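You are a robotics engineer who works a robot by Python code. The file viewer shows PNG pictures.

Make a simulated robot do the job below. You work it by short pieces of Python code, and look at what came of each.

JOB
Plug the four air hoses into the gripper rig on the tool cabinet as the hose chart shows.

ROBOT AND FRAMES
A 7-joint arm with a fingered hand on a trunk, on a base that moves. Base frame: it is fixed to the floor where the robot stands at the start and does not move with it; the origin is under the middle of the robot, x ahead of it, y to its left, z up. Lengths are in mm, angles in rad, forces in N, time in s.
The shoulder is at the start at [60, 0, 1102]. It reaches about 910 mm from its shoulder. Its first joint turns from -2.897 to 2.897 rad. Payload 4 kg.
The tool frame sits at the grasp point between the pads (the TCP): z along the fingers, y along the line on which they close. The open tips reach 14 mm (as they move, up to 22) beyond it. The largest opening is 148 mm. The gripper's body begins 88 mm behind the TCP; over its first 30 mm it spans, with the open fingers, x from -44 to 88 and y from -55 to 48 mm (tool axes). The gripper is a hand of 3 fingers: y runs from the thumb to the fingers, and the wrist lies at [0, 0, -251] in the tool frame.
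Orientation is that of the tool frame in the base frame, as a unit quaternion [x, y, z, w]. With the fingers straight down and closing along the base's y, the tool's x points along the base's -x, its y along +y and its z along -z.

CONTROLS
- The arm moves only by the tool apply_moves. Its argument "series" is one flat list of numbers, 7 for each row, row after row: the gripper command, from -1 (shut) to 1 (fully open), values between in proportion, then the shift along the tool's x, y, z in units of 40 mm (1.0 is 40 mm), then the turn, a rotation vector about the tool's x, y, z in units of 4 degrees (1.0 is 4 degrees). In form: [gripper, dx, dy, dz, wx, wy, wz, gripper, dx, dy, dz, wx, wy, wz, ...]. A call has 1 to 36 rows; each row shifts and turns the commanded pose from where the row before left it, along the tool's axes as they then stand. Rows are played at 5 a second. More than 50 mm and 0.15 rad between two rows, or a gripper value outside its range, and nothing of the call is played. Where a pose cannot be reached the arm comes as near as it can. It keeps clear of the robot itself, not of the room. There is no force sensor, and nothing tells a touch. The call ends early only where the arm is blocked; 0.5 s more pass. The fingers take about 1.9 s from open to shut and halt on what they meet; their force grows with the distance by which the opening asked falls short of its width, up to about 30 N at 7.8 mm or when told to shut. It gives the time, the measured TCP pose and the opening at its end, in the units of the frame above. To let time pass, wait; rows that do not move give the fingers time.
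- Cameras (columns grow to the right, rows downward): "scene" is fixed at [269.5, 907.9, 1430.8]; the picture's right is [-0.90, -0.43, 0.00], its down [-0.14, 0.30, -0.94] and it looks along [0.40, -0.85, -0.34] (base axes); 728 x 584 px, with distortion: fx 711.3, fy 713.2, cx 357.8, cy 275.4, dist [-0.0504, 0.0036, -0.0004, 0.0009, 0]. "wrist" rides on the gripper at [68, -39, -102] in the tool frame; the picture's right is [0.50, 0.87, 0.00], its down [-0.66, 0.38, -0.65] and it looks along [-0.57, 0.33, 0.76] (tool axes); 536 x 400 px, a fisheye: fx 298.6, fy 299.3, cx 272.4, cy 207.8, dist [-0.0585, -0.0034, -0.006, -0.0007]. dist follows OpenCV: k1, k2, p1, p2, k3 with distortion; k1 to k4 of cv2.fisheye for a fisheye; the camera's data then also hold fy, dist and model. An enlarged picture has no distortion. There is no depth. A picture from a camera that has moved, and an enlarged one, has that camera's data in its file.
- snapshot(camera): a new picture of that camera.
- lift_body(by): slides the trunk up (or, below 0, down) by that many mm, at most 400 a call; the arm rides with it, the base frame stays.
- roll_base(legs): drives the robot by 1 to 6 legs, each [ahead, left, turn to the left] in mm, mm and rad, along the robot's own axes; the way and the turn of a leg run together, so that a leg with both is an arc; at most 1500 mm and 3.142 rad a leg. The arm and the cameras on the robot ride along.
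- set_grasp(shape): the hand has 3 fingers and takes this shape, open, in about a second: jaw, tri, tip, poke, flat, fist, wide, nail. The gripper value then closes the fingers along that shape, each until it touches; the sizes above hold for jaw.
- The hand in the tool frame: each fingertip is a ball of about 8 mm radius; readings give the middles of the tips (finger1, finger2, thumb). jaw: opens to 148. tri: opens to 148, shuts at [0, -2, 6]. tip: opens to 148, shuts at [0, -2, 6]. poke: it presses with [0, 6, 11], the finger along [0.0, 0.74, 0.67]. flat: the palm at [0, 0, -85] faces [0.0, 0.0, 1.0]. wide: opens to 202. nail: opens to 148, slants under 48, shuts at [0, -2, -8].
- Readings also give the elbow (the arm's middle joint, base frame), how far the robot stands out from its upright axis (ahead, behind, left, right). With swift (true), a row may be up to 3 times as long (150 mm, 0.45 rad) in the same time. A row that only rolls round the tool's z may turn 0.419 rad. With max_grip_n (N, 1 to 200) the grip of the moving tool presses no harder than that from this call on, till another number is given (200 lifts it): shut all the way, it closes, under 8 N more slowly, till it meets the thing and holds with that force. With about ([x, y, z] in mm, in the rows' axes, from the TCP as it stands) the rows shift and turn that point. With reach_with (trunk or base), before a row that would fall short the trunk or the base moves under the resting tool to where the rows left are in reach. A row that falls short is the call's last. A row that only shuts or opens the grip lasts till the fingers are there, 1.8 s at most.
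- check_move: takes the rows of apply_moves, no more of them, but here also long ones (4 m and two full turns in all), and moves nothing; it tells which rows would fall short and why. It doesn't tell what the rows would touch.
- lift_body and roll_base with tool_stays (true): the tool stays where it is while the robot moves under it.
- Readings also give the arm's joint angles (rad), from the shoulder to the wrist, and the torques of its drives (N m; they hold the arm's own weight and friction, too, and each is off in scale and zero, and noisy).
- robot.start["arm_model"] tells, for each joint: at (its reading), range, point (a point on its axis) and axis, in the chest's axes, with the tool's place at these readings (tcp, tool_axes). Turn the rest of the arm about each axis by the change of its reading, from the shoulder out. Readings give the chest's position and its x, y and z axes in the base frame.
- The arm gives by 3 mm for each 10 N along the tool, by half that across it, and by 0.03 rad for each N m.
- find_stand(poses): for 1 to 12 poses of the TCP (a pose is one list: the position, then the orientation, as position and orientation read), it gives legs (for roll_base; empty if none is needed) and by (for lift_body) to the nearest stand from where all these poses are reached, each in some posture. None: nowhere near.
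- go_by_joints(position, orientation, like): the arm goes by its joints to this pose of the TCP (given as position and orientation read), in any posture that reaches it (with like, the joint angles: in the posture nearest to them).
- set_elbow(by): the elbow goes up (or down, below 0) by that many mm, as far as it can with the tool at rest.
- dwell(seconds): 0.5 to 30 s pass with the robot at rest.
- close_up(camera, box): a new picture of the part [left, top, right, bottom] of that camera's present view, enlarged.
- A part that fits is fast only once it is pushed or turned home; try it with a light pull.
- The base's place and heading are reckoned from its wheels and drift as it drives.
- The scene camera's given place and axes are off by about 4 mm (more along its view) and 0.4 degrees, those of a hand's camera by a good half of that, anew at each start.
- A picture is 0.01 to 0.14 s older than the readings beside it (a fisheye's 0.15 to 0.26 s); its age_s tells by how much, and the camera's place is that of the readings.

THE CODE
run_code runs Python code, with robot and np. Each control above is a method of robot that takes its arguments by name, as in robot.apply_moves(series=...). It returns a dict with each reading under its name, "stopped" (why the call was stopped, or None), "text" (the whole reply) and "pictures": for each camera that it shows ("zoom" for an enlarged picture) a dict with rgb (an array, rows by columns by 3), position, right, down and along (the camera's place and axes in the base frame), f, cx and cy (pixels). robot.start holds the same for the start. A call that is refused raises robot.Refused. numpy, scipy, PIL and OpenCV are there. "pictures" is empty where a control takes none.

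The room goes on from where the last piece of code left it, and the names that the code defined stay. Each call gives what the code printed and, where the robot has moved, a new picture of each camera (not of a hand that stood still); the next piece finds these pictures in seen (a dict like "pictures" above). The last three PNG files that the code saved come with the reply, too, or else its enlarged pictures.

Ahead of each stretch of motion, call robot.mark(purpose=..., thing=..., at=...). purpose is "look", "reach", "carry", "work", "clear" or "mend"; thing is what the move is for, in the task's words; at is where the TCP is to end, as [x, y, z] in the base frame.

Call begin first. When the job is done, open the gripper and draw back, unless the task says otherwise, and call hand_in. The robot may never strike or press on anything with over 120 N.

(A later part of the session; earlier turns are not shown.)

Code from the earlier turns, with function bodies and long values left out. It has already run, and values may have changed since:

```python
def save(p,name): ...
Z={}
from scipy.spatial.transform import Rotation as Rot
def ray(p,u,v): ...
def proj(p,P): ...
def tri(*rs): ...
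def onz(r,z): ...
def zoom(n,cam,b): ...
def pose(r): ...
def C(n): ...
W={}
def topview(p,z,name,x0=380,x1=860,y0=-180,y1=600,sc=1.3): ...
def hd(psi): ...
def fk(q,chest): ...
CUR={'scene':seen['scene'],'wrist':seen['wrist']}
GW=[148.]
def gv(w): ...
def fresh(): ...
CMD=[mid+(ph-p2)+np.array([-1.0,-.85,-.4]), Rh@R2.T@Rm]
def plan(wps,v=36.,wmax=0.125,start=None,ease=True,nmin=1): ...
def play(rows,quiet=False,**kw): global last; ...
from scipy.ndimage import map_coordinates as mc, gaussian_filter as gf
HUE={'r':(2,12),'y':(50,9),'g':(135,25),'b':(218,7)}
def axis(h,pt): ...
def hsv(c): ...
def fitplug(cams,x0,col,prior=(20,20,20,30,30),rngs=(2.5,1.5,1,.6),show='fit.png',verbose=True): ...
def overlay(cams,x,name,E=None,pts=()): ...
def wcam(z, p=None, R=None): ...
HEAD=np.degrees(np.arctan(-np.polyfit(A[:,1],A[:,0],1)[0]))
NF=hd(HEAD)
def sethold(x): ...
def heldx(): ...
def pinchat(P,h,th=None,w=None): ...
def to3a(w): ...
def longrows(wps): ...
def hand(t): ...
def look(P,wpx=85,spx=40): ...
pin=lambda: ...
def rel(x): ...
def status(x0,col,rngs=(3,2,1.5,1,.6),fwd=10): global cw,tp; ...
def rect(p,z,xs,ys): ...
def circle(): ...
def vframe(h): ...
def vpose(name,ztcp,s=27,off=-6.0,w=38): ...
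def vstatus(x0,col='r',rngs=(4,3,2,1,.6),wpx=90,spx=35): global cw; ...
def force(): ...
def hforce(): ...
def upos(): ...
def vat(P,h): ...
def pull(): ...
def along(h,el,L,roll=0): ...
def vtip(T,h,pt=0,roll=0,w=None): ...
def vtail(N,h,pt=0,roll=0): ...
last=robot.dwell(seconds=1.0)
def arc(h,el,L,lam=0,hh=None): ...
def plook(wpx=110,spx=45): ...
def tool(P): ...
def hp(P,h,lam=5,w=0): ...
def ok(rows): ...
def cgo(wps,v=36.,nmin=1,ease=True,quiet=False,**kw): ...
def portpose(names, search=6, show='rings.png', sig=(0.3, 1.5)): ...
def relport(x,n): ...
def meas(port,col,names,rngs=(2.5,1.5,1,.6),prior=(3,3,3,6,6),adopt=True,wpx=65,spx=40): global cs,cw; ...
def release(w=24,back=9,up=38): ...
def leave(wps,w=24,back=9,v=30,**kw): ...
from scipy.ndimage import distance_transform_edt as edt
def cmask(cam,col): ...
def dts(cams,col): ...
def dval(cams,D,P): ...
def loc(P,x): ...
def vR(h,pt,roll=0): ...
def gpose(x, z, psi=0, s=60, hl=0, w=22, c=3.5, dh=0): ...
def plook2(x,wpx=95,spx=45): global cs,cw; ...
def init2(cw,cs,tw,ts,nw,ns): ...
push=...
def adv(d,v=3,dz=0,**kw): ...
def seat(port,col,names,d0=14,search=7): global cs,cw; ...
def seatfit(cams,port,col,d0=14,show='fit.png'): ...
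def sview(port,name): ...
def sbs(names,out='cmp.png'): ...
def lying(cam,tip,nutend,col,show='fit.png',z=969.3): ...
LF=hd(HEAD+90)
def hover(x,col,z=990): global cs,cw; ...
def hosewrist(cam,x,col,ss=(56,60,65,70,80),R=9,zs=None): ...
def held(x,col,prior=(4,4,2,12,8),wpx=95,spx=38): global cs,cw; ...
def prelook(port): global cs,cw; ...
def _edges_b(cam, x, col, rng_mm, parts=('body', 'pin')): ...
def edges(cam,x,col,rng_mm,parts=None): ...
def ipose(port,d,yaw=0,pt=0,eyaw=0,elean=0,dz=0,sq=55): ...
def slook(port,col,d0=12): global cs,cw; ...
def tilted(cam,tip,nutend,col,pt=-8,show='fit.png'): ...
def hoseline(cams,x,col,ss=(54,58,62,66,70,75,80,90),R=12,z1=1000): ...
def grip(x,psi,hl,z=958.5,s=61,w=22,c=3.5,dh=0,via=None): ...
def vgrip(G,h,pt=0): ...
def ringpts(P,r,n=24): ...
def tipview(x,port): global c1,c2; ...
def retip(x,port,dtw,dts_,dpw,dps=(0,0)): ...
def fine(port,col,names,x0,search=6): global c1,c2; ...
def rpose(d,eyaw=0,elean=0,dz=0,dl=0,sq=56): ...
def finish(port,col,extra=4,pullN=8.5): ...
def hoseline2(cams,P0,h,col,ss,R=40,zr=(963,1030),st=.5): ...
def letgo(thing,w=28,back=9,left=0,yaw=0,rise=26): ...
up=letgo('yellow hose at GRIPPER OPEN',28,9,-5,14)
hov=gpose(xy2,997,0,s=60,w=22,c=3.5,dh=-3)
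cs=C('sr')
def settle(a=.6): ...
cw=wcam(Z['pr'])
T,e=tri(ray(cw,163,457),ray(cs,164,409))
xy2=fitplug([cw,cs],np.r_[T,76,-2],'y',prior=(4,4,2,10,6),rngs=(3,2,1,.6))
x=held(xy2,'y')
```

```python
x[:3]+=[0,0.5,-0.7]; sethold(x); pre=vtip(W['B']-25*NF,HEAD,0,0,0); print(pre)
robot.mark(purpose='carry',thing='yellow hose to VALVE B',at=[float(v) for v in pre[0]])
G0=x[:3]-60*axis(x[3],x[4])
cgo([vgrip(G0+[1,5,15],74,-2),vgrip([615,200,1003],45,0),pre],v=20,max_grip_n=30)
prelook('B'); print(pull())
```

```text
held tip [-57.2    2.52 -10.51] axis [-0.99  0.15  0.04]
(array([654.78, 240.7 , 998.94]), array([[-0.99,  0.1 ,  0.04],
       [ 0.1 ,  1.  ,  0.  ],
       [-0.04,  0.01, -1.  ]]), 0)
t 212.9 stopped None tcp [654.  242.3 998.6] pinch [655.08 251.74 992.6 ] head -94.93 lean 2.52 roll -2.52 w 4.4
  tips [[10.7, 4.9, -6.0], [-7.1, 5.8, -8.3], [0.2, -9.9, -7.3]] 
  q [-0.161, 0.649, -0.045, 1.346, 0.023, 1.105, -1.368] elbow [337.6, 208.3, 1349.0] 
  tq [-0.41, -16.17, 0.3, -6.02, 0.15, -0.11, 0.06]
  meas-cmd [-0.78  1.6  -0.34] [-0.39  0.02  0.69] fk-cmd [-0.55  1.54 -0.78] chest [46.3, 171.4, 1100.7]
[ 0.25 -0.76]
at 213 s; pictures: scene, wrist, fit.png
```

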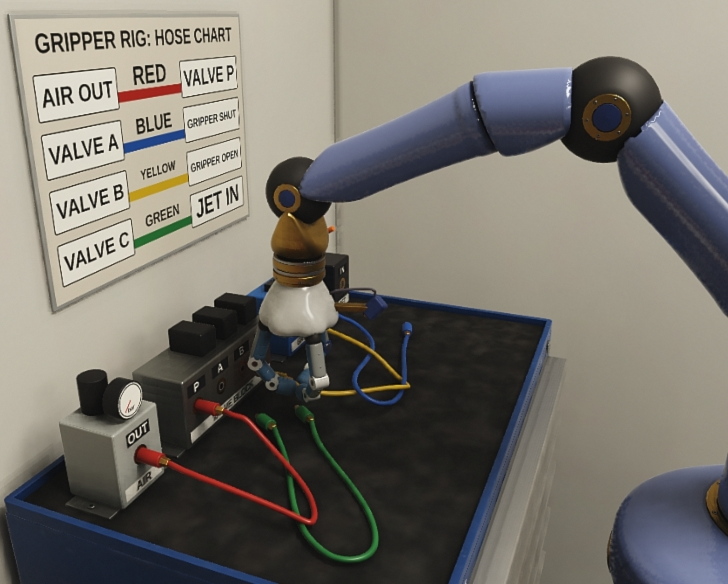

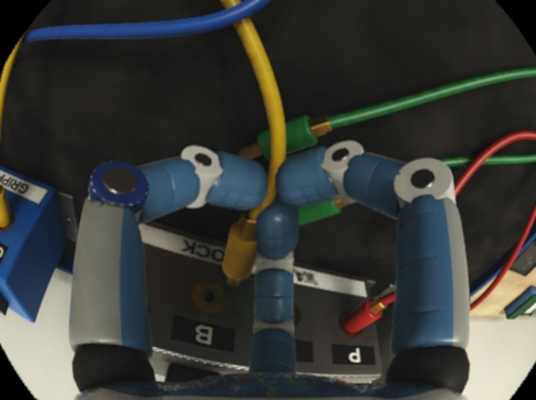

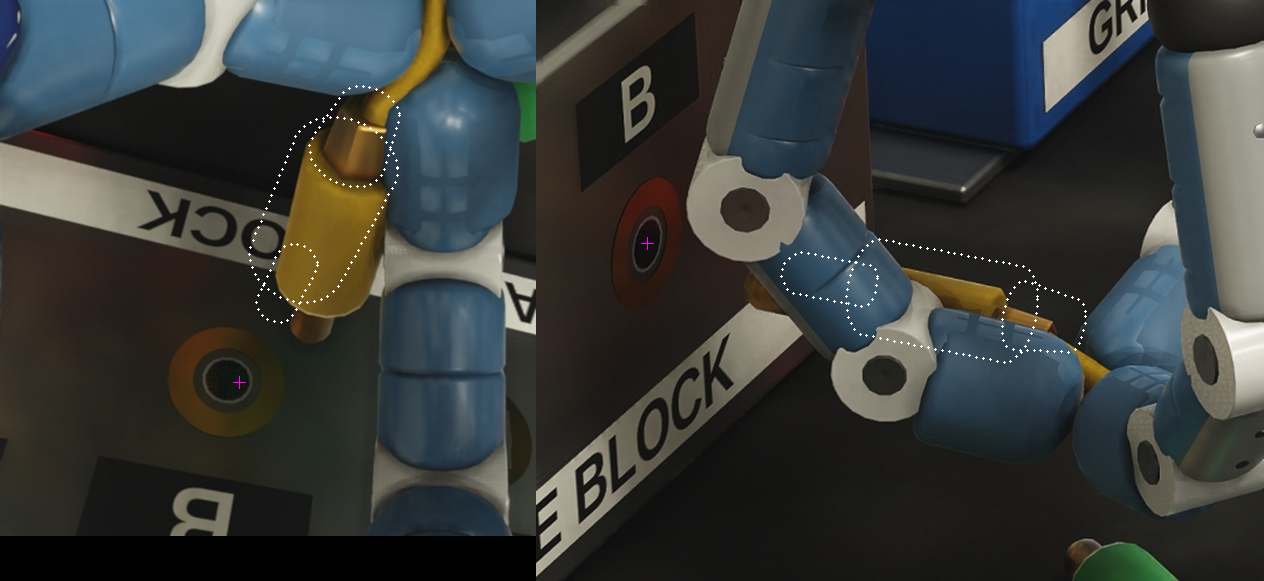

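```python
pp,RR=portpose(['B'],sig=(0.2,1.5),show=None); 
p,R=pose(last); print(p,pp,CMD[0]); CMD[0],CMD[1]=pp,RR
cw=wcam(Z['pr']); x=fitplug([cw,cs],init2(cw,cs,(311,332),(214,288),(357,150),(492,324)),'y',prior=(3,3,3,8,8),rngs=(3,2,1.5,1,.6)); print(relport(x,'B')); rel(x); sethold(x)
```

```text
B off mm [-2.28 -0.34] r 4.2 sc 7.3
pose corr [-0.01 -0.    0.05 -0.35  1.98  0.01] res [0.2 0. ]
[654.  242.3 998.6] [654.43 242.68 998.95] [654.78 240.7  998.94]
tri err [0.22, 0.22] [0.38, 0.38] len 44.8
plug [ 713.22  246.29 1013.64    9.62    5.33] sd [0.38 0.21 0.53 0.41 1.01] n [89, 28] med 0.08875909356130265
[-22.74   8.61   1.68   6.55   5.33]
  s 68.4 dist 14.1 left 13.8 up -2.8
  s 50.9 dist 10.1 left 10.0 up -1.3
  s 62.1 dist 3.6 left -3.2 up -1.7
held tip [-58.75   9.4  -12.07] axis [-0.96  0.26 -0.05]
at 213 s; pictures: fit.png
```

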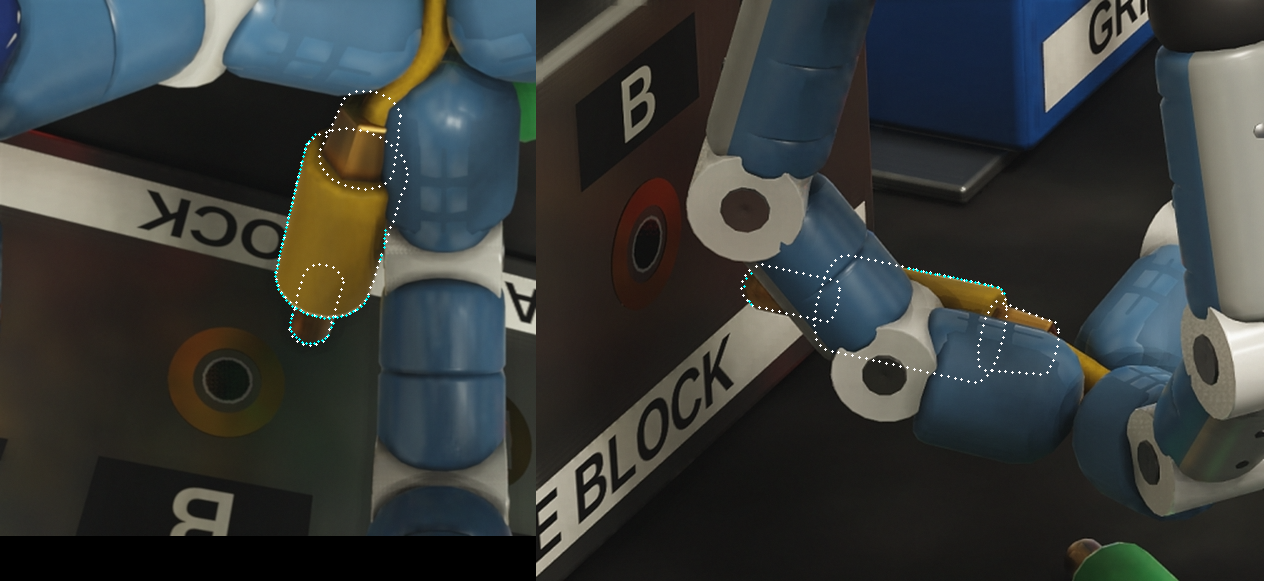

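```python
cgo([ipose('B',-3.5,8,6)],v=10,nmin=4,quiet=True); print(last['fingertips'],pull())
x,pp,RR=fine('B','y',['B'],heldx(),search=3)
```

```text
[[10.7, 4.9, -6.0], [-7.1, 5.8, -8.3], [0.2, -9.9, -7.3]] [ 0.53 -0.39]
B off mm [ 0.21 -0.44] r 4.46 sc 4.5
pose corr [ 0.   -0.   -0.    0.24 -0.08  0.36] res [-0.  0.]
plug [ 732.93  239.1  1013.98   11.62    7.14] sd [0.29 0.19 0.33 0.39 0.77] n [92, 19] med 0.06578552398415907
[-3.45  0.38  2.03  8.54  7.14]
at 214 s; pictures: scene, wrist, fit.png
```

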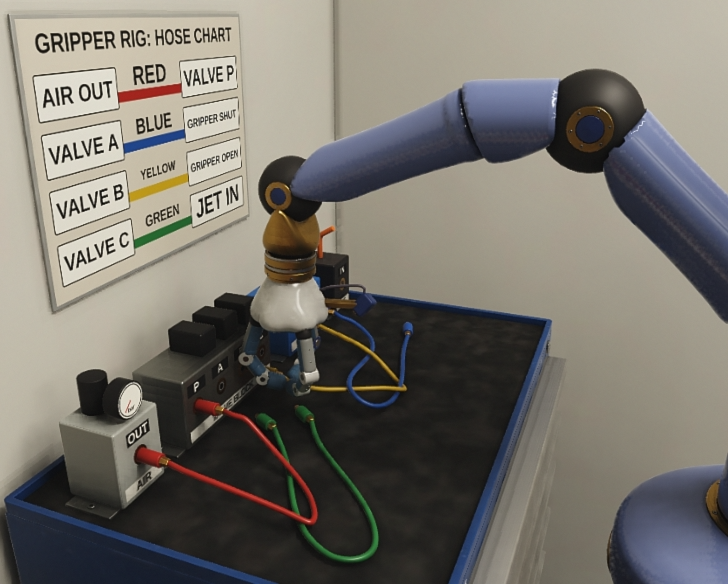

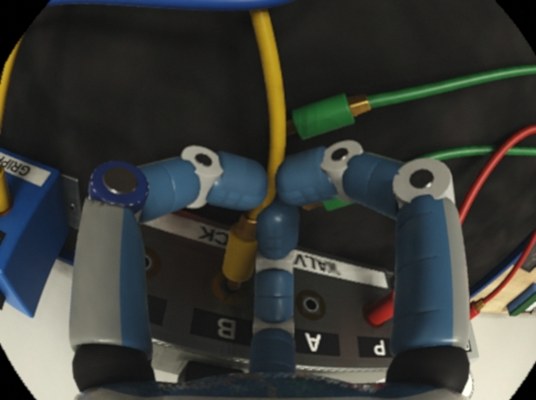

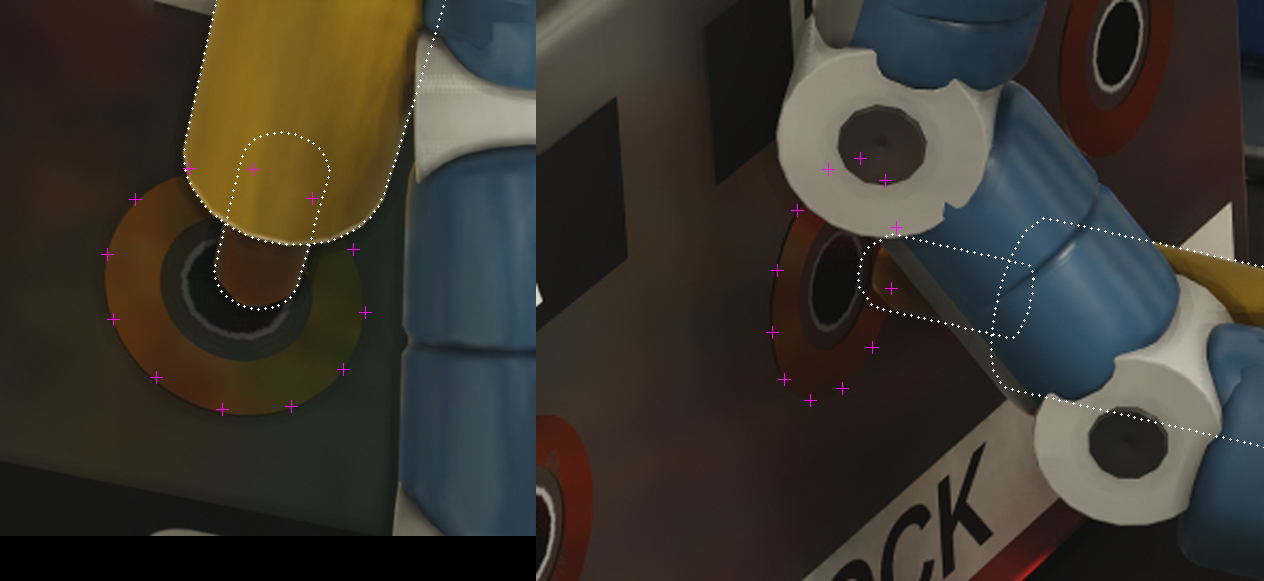

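```python
pp2,RR2=portpose(['A'],sig=(0.15,2),show=None)
xn=retip(x,'B',(0,-3),(12,4),(0,3),(1,0))
```

```text
A off mm [-0.44  0.09] r 4.25 sc 11.2
pose corr [-0.   -0.    0.   -0.25  0.32 -0.05] res [ 0. -0.]
[0.16, 0.16] [-4.31  0.16  1.86  8.54  7.14]
at 214 s; pictures: 765_zoom.png
```

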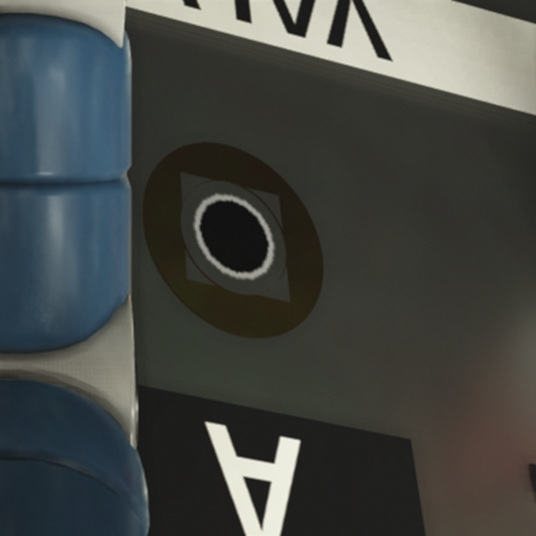

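```python
xn[2]-=0.1; sethold(xn); F0=pull()
robot.mark(purpose='work',thing='yellow hose into VALVE B',at=[float(v) for v in ipose('B',14,1,2,23,13)[0]])
cgo([ipose('B',-2,8,7),ipose('B',4,7.5,6.5,1.5,1)],v=2.5,quiet=True); f=push(); print(f,pull()-F0,last['fingertips'])
x,pp,RR=fine('B','y',['A'],heldx())
```

```text
held tip [-58.02   9.48 -13.87] axis [-0.96  0.27 -0.07]
2.0 [ 1.91 -0.54] [[10.7, 4.9, -6.0], [-7.1, 5.8, -8.3], [0.2, -9.9, -7.3]]
A off mm [0.24 1.15] r 4.22 sc 11.3
pose corr [-0.    0.   -0.   -0.31 -0.36 -0.9 ] res [-0.  -0.1]
plug [ 740.98  240.22 1010.09   11.75    4.37] sd [0.34 0.22 0.39 0.43 0.79] n [88, 27] med 0.10017628013543808
[ 4.65  1.07 -1.87  8.68  4.37]
at 215 s; pictures: scene, wrist, fit.png
```

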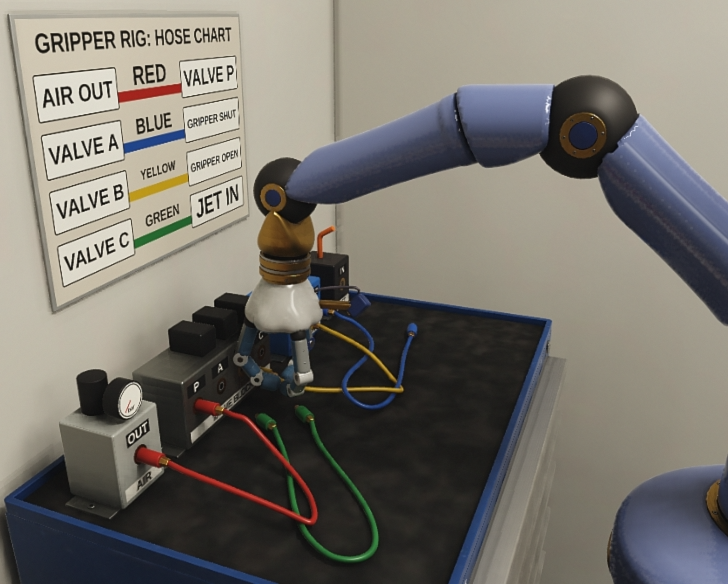

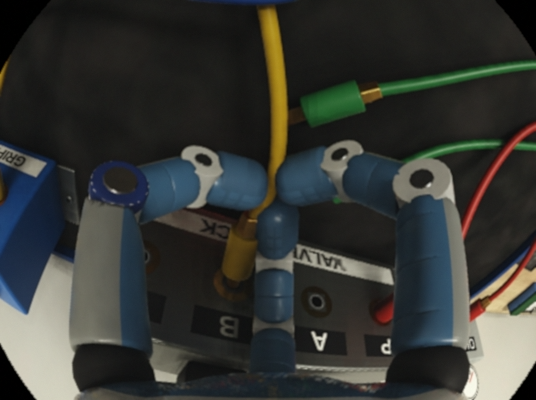

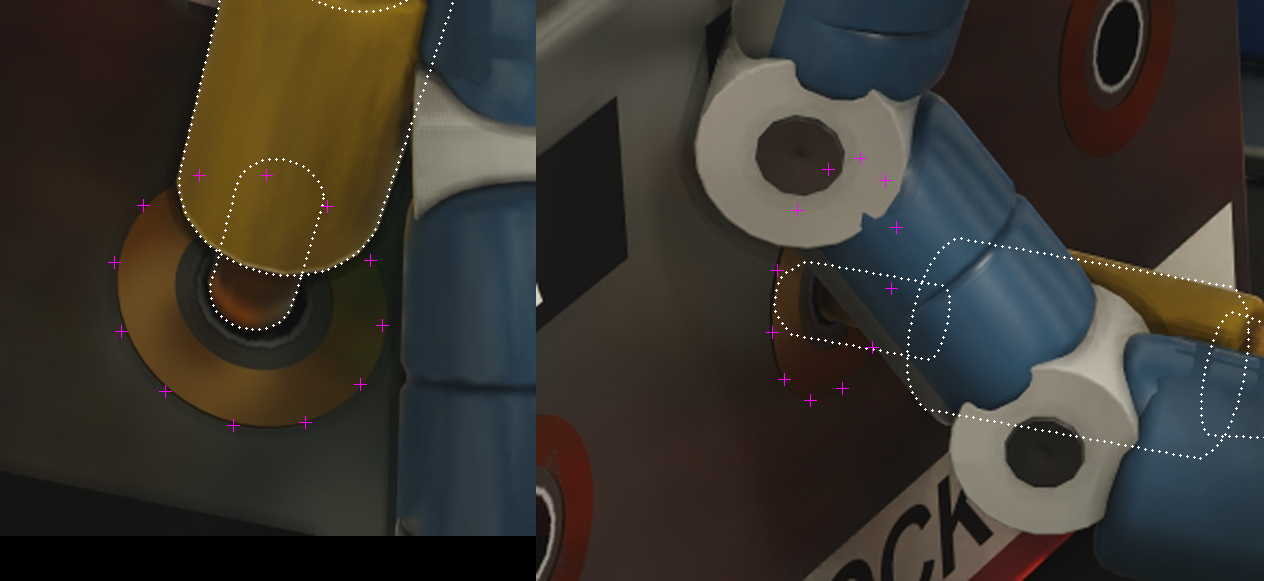

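```python
cgo([ipose('B',6.5,4,4,10,6),ipose('B',9.5,2,3,18,10),ipose('B',14,1,2,23,13)],v=2.5,quiet=True); f=push(); print(f,pull()-F0,last['fingertips'])
y,x=slook('B','y',10)
```

```text
7.9 [8.  0.6] [[10.2, 5.1, -8.2], [-6.8, 5.6, -8.7], [0.2, -9.9, -7.3]]
B depth 7.98 yaw -0.6 pitch 1.2 off 0.00 -0.01 n [24] med 0.03
at 217 s; pictures: scene, wrist, fit.png
```

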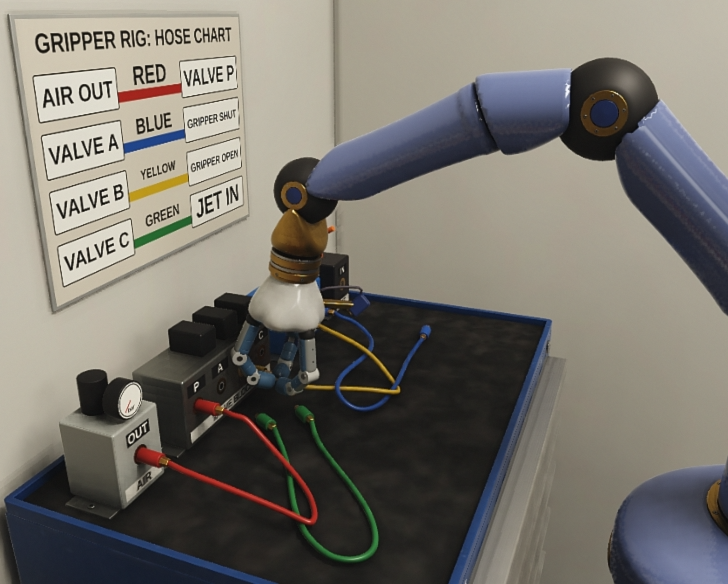

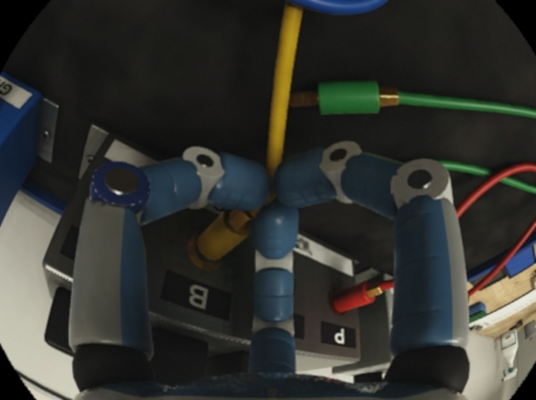

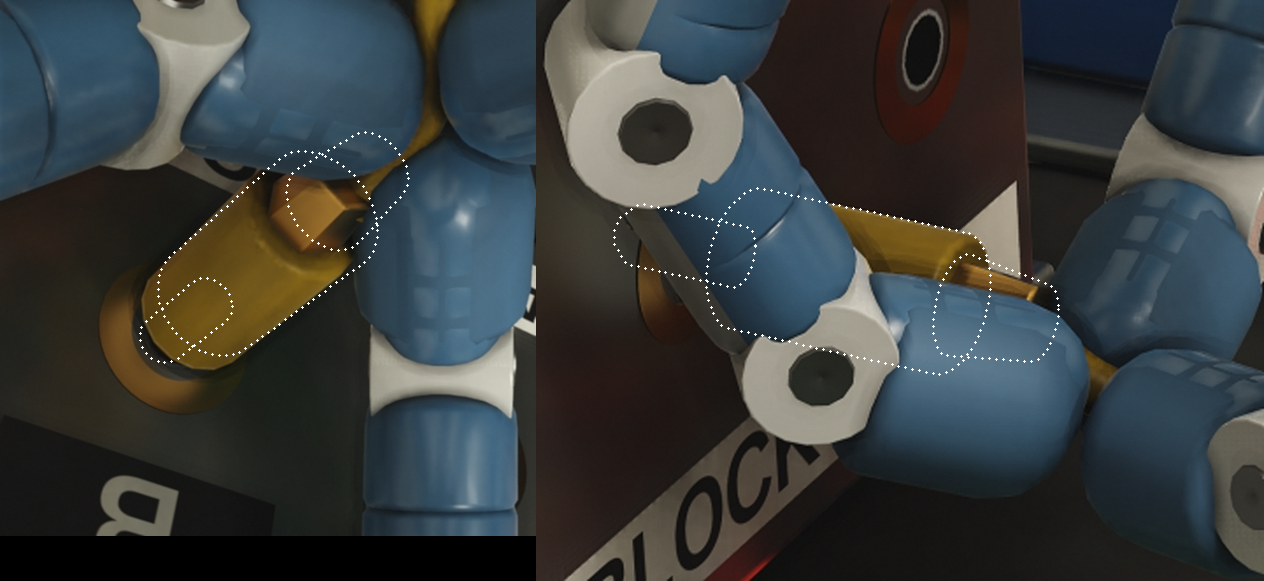

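```python
cgo([rpose(8,0,1,0)],v=3,quiet=True); f=push(); print(f,last['fingertips'])
if f<18: f=adv(4)
y,x=slook('B','y',13)
```

```text
11.5 [[9.6, 3.4, -7.4], [-6.8, 5.6, -8.7], [0.4, -9.4, -8.1]]
adv 4 F 20.1 [20.2  3.8] [[10.0, 5.6, -8.2], [-6.8, 5.6, -8.7], [0.4, -9.4, -8.1]] None
B depth 13.87 yaw -0.5 pitch 0.7 off 0.00 -0.00 n [26] med 0.02
at 219 s; pictures: scene, wrist, fit.png
```

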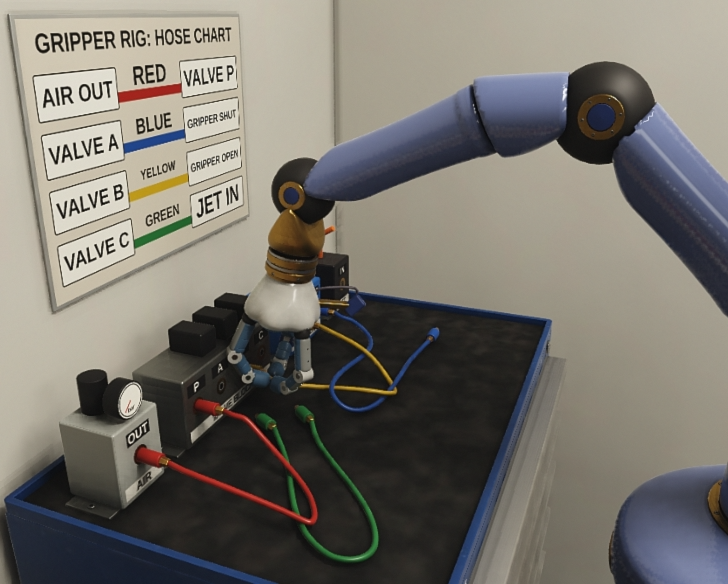

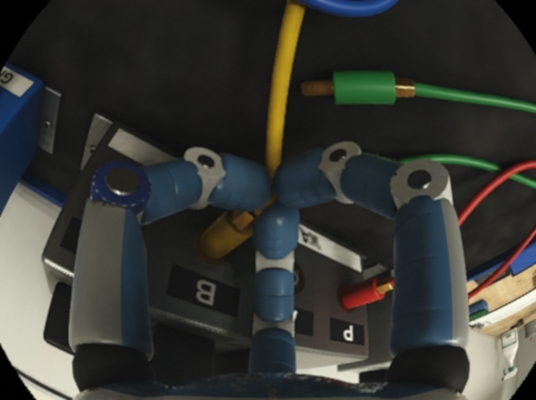

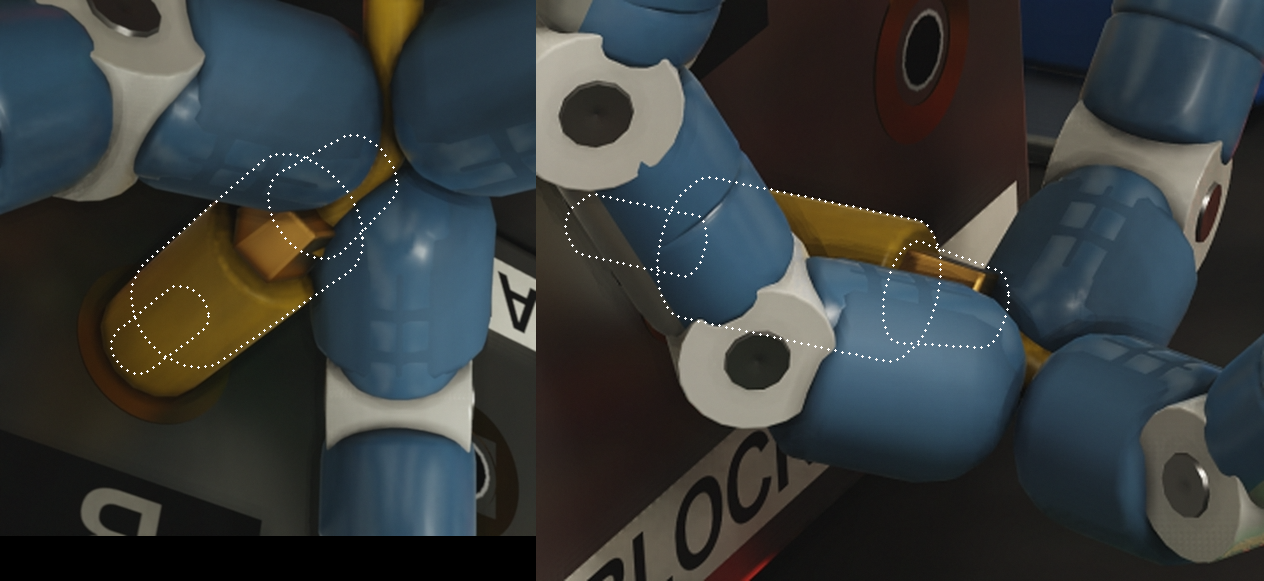

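```python
sview('B','s1'); f=adv(-17,v=5); sview('B','s2'); seatfit([C('s2')],'B','y',show=None); sbs(['s1','s2'])
fresh(); topview(C(CUR['scene']),968,'top.png'); zoom('a','scene',[245,295,465,471])
```

```text
adv -17 F -10.2 [-10.3  -1.8] [[10.1, 3.7, -8.0], [-6.8, 5.6, -8.7], [0.4, -9.4, -8.1]] None
B depth 13.78 yaw -0.6 pitch 1.0 off 0.00 -0.01 n [18] med 0.02
at 221 s; pictures: scene, wrist, cmp.png, top.png, a.png
```

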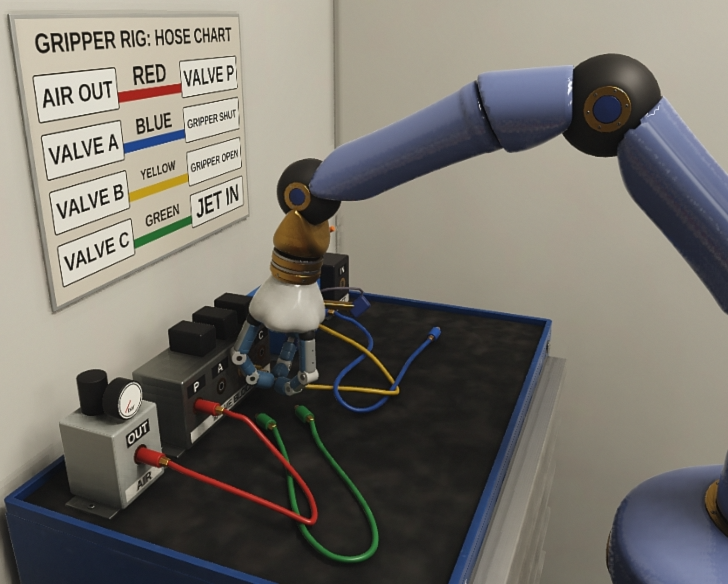

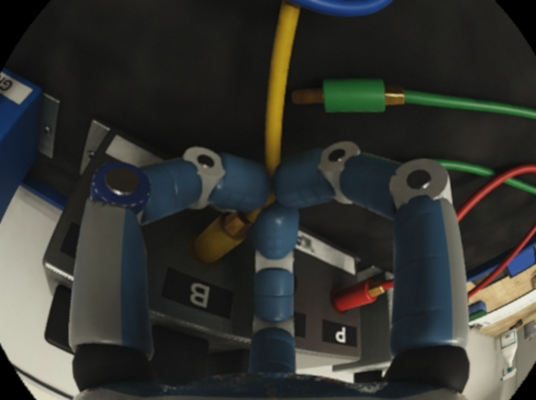

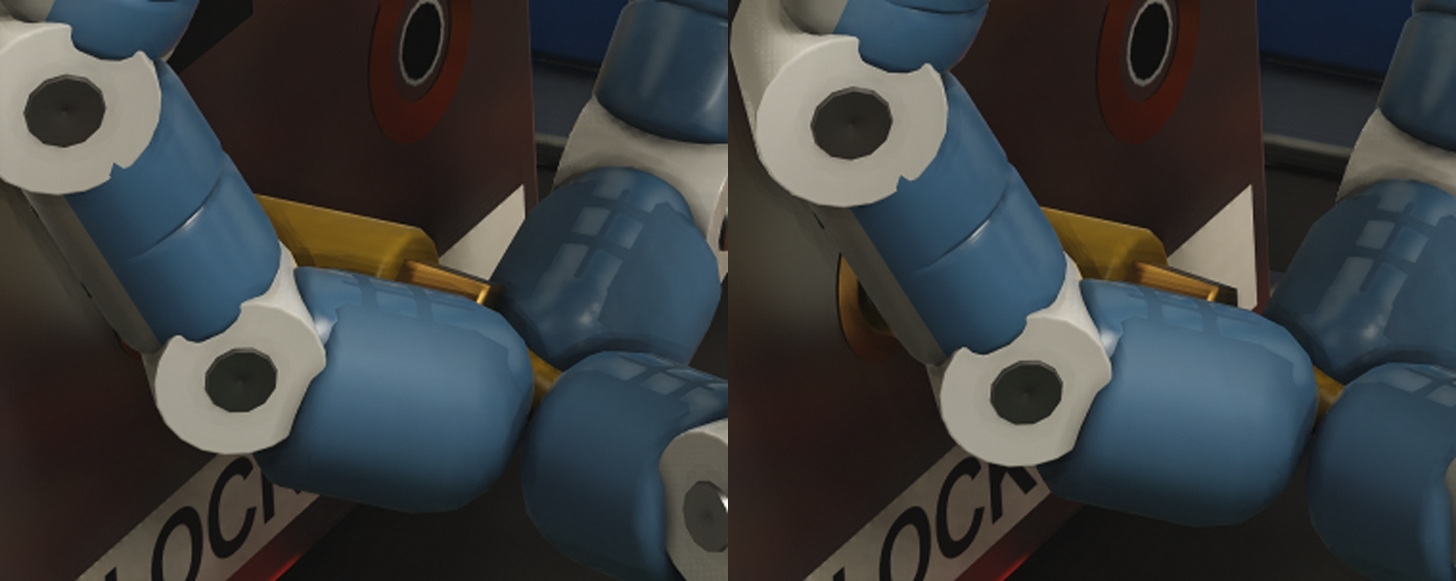

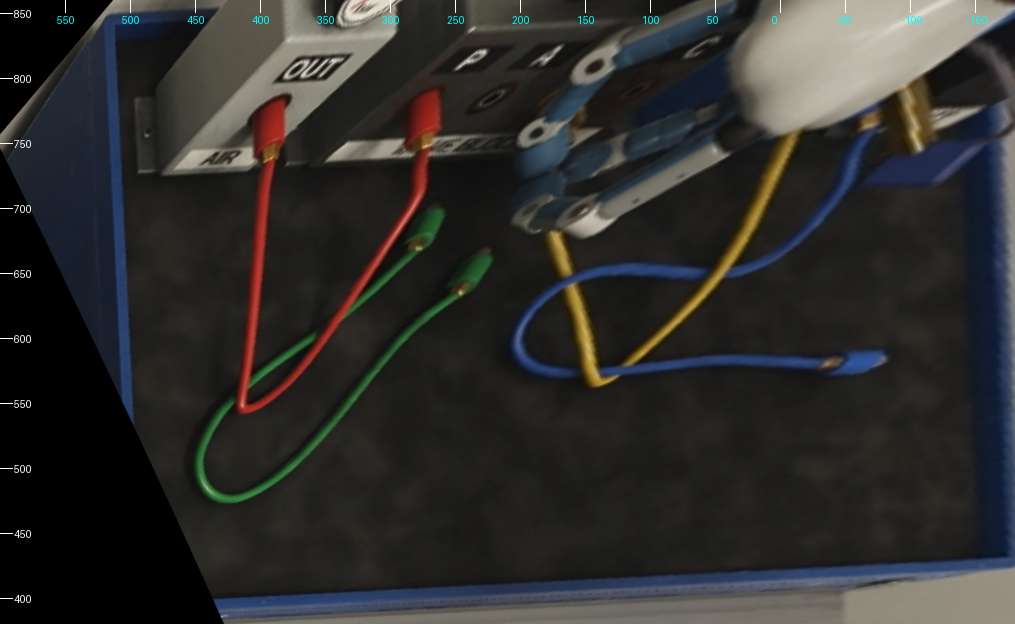

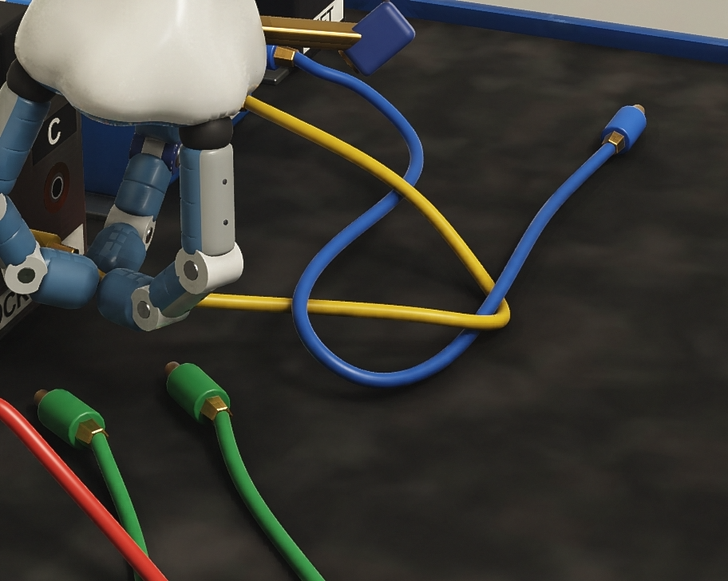

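```python
xg1=lying(C('a'),(171,368),(219,414),'g',show=None); xg2=lying(C('a'),(40,396),(97,438),'g',show=None)
up=letgo('yellow hose at VALVE B',24,10,0,0)
hov=gpose(xg1,1030,0,s=60,w=20,c=3.5,dh=0); print(hov)
robot.mark(purpose='reach',thing='green hose, first plug',at=[float(v) for v in gpose(xg1,959,0)[0]])
cgo([(up[0]+[0,0,6],up[1],24),hov],v=24)
fresh(); za=zoom('a','scene',[245,330,425,474]); save(CUR['wrist'],'w.png')
```

```text
plug [665.39 230.32 969.29 -38.19  -6.56] sd [0.44 0.61 0.3  0.79 0.92] n [68] med 0.03550836020506267
plug [707.35 265.17 969.29 -24.2    0.01] sd [1.16 0.87 0.3  1.57 0.6 ] n [34] med 0.10127636341226154
open 25.1 [[18.2, 11.1, -10.0], [-18.6, 10.0, -8.6], [0.3, -19.7, -7.7]]
(array([ 620.39,  270.17, 1030.  ]), array([[-0.79,  0.62,  0.  ],
       [ 0.62,  0.79,  0.  ],
       [-0.  ,  0.  , -1.  ]]), 20)
t 225.5 stopped None tcp [ 620.   267.5 1028.3] pinch [ 625.86  274.94 1022.25] head -128.07 lean 0.36 roll -0.22 w 21.3
  tips [[16.3, 8.8, -8.2], [-15.2, 9.6, -7.5], [-0.4, -18.0, -7.8]] 
  q [-0.288, 0.565, -0.147, 1.396, 0.08, 1.187, -0.775] elbow [310.6, 226.6, 1367.6] 
  tq [0.09, -14.09, -0.17, -6.24, 0.0, 0.15, -0.01]
  meas-cmd [-0.39 -2.67 -1.7 ] [-0.36  0.    0.12] fk-cmd [-0.36 -1.33 -1.02] chest [45.5, 171.7, 1103.0]
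at 225 s; pictures: scene, wrist, a.png, w.png
```

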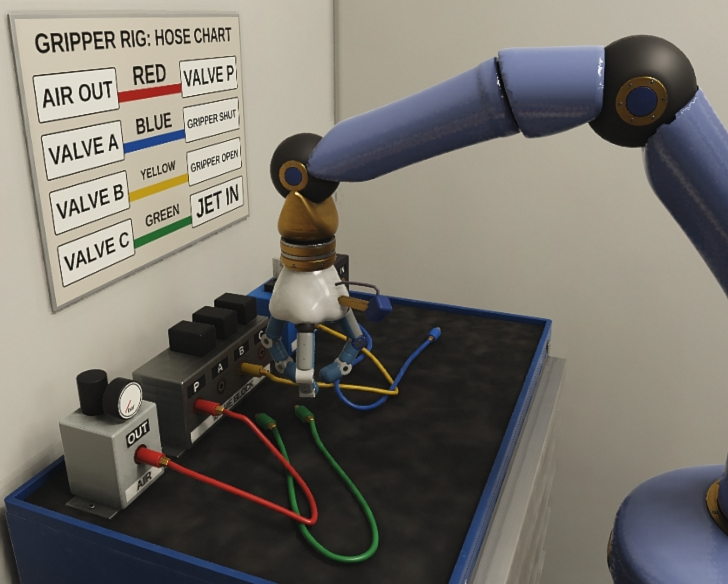

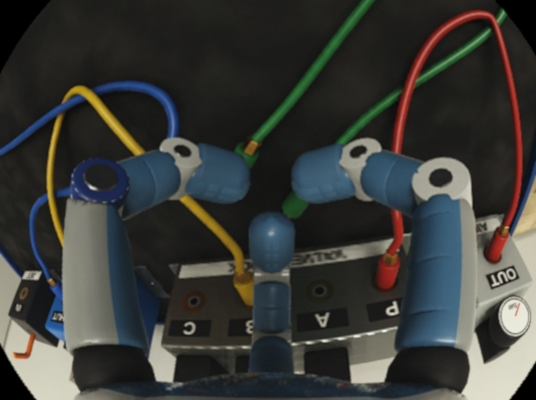

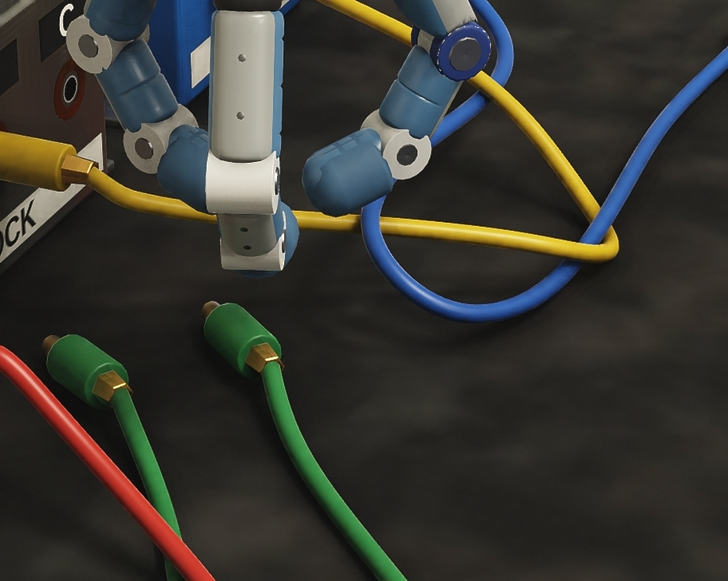

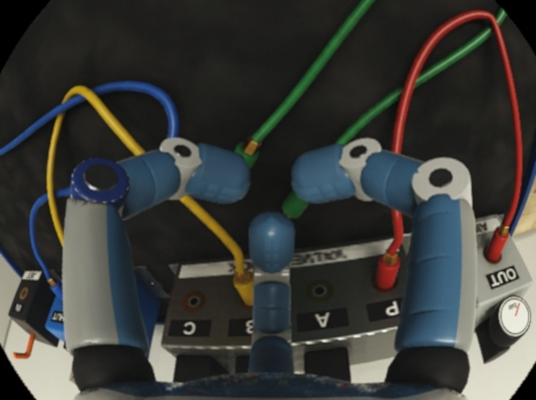

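```python
pp,RR=portpose(['A','C'],sig=(0.25,1.5),show=None); CMD[0],CMD[1]=pp,RR
wf=wcam(CUR['wrist']); sa=C('a')
def curve(pxs,col,cs_,cw_,zr=(963,1025)):
    im=np.asarray(cw_['rgb']).astype(np.float32); h,s,v=hsv(im.reshape(-1,3)); h0,hw=HUE[col]
    m=((np.abs((h-h0+180)%360-180)<hw+2)&(s>.5)&(v>.15)).reshape(im.shape[:2]); D=gf(edt(m)-edt(~m),.7); out=[]
    for uv in pxs:
        r=ray(cs_,*uv); P=np.array([onz(r,z) for z in np.arange(zr[0],zr[1],.5)]); q=proj(cw_,P); val=mc(D,[q[:,1],q[:,0]],order=1,mode='constant',cval=-99); k=np.argmax(val); out.append(np.r_[P[k],val[k]])
    return np.array(out)
cb=curve([(372,225),(380,262),(405,290),(440,308),(480,313),(520,302),(560,277)],'b',sa,wf); print(cb.round(1))
cy=curve([(115,192),(150,203),(190,212),(320,220),(420,228),(500,238),(580,250)],'y',sa,wf); print(cy.round(1))
look(xg1[:3]-45*hd(xg1[3]),wpx=70,spx=38); cw=wcam(Z['pr']); cs=C('sr'); xg1=fitplug([cw,cs],xg1,'g',prior=(5,5,1,10,4),rngs=(4,3,2,1,.6)); print(hoseline([cw,cs],xg1,'g',R=12))
```

```text
A off mm [ 0.25 -0.51] r 4.24 sc 10.0
C off mm [ 0.01 -1.37] r 4.23 sc 9.9
pose corr [-0.24 -0.03  0.15  0.73 -0.45  0.25] res [-0.2 -0.5  0.2  0.6]
[[647.7 150.7 963.    0.9]
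 [610.4 219.8 993.   -5.5]
 [603.1 217.7 984.    2.5]
 [593.2 213.7 978.    5.5]
 [583.3 205.9 974.5   5.4]
 [576.1 191.6 972.5   5.2]
 [572.1 168.9 970.5   4. ]]
[[ 693.2  236.8 1007.     4.9]
 [ 682.6  233.7 1004.     5.3]
 [ 672.3  227.3 1000.     5.7]
 [ 632.4  216.8 1001.   -13.5]
 [ 611.3  189.7  989.5    5.5]
 [ 589.8  176.   984.     6.1]
 [ 568.9  160.2  976.5    4.1]]
plug [666.26 229.   968.11 -37.14  -5.46] sd [0.21 0.42 0.39 0.6  0.74] n [33, 64] med 0.08911851404287446
[[ 54.     2.   970.5    2.97   2.88]
 [ 58.     3.   970.25   3.04   2.91]
 [ 62.     4.   969.25   3.04   2.93]
 [ 66.     4.75 968.5    3.05   2.9 ]
 [ 70.     5.75 968.25   3.01   2.95]
 [ 75.     6.5  967.25   3.03   2.9 ]
 [ 80.     7.25 966.75   3.03   2.94]
 [ 90.     8.25 965.75   2.98   2.81]]
at 225 s; pictures: fit.png
```

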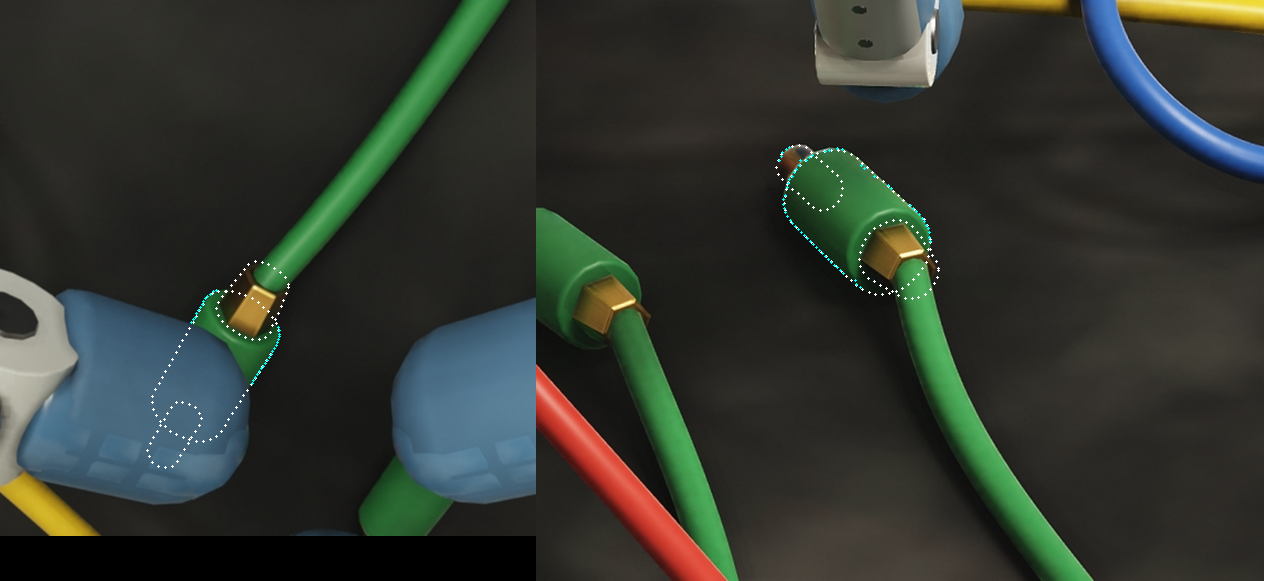

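```python
grip(xg1,0,3.7,z=958.5,s=61,w=21,c=3.5,dh=-6,via=985); x=held(xg1,'g')
```

```text
down [620.0, 271.2, 958.2] [[14.7, 9.0, -9.1], [-16.2, 9.8, -9.4], [0.1, -17.9, -8.9]] [0.27, -12.84, -0.73, -3.53, -0.16, 0.17, 0.02]
12 N 6.5 [[10.8, 6.7, -6.8], [-11.0, 5.6, -7.0], [0.0, -12.0, -7.4]]
25 N 6.9 [[8.4, 6.3, -9.4], [-7.1, 5.6, -9.4], [0.6, -9.8, -8.8]] [620.3, 271.4, 958.3]
plug [677.55 230.17 962.52 -32.59  -4.53] sd [1.78 0.96 1.36 0.82 2.08] n [68, 0] med 0.08756086485616375
  s 76.4 dist 12.7 left 12.7 up -0.7
  s 61.3 dist 9.2 left 9.2 up 0.5
  s 71.7 dist 4.7 left -4.6 up -0.9
at 229 s; pictures: scene, wrist, fit.png
```

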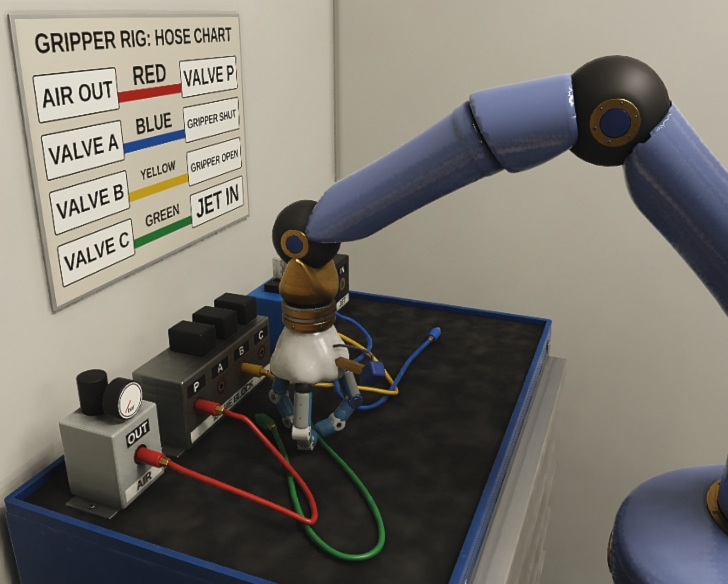

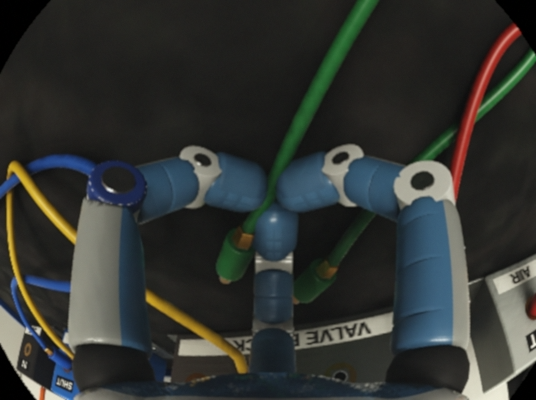

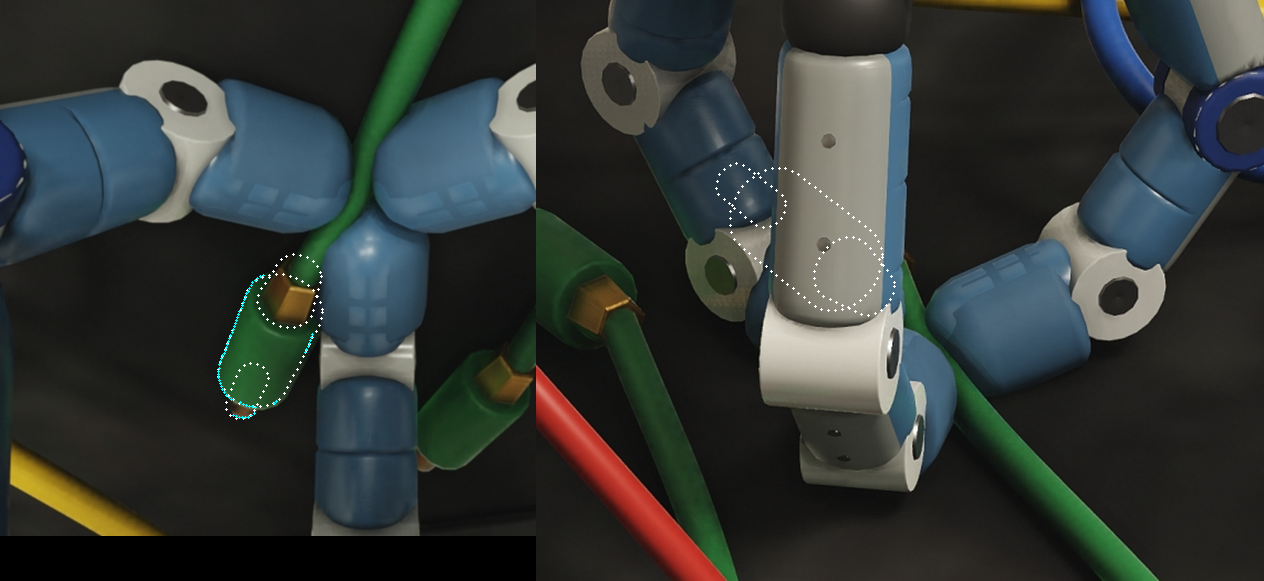

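```python
x=fitplug([cw],np.r_[671,233,967.5,-33,-5],'g',prior=(4,4,.3,10,2),rngs=(3,2,1,.6),show=None); rel(x); sethold(x)
pre=vtip(W['IN']-27*NF,HEAD,0,0,0); print(pre)
robot.mark(purpose='carry',thing='green hose to JET IN',at=[float(v) for v in pre[0]])
wps=[hp([606,284,975],-45,-2),hp([592,280,1025],-50,-3),hp([578,215,1072],-58,-3),hp([570,110,1080],-60,-3),hp([585,0,1068],-42,-3),hp([625,-70,1030],-12,-3),pre]
cgo(wps,v=30,max_grip_n=30)
prelook('IN'); print(pull())
```

```text
plug [676.95 230.43 962.95 -32.66  -4.65] sd [1.95 1.04 1.33 0.72 1.74] n [66] med 0.06408471312077203
  s 75.7 dist 12.7 left 12.7 up -1.2
  s 60.7 dist 9.2 left 9.2 up 0.0
  s 71.0 dist 4.8 left -4.6 up -1.4
held tip [-68.23   7.57  -4.45] axis [-0.98  0.18  0.08]
(array([ 658.56,  -85.94, 1001.99]), array([[-0.99,  0.13,  0.08],
       [ 0.13,  0.99,  0.  ],
       [-0.08,  0.01, -1.  ]]), 0)
t 233.7 stopped None tcp [658.7 -86.2 998.8] pinch [660.37 -76.77 992.92] head -97.26 lean 4.6 roll -4.55 w 3.8
  tips [[8.9, 5.2, -7.9], [-4.8, 6.8, -9.2], [-0.4, -10.6, -8.4]] 
  q [0.38, 0.82, -0.141, 1.037, 0.148, 1.22, -1.962] elbow [356.1, 65.9, 1303.3] 
  tq [-0.2, -18.16, -0.76, -6.1, -0.06, -0.16, 0.02]
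  meas-cmd [ 0.14 -0.26 -3.19] [-0.21  0.04  0.17] fk-cmd [-0.2  -0.75 -0.86] chest [46.6, 171.0, 1102.1]
[0.27 0.58]
at 234 s; pictures: scene, wrist, fit.png
```

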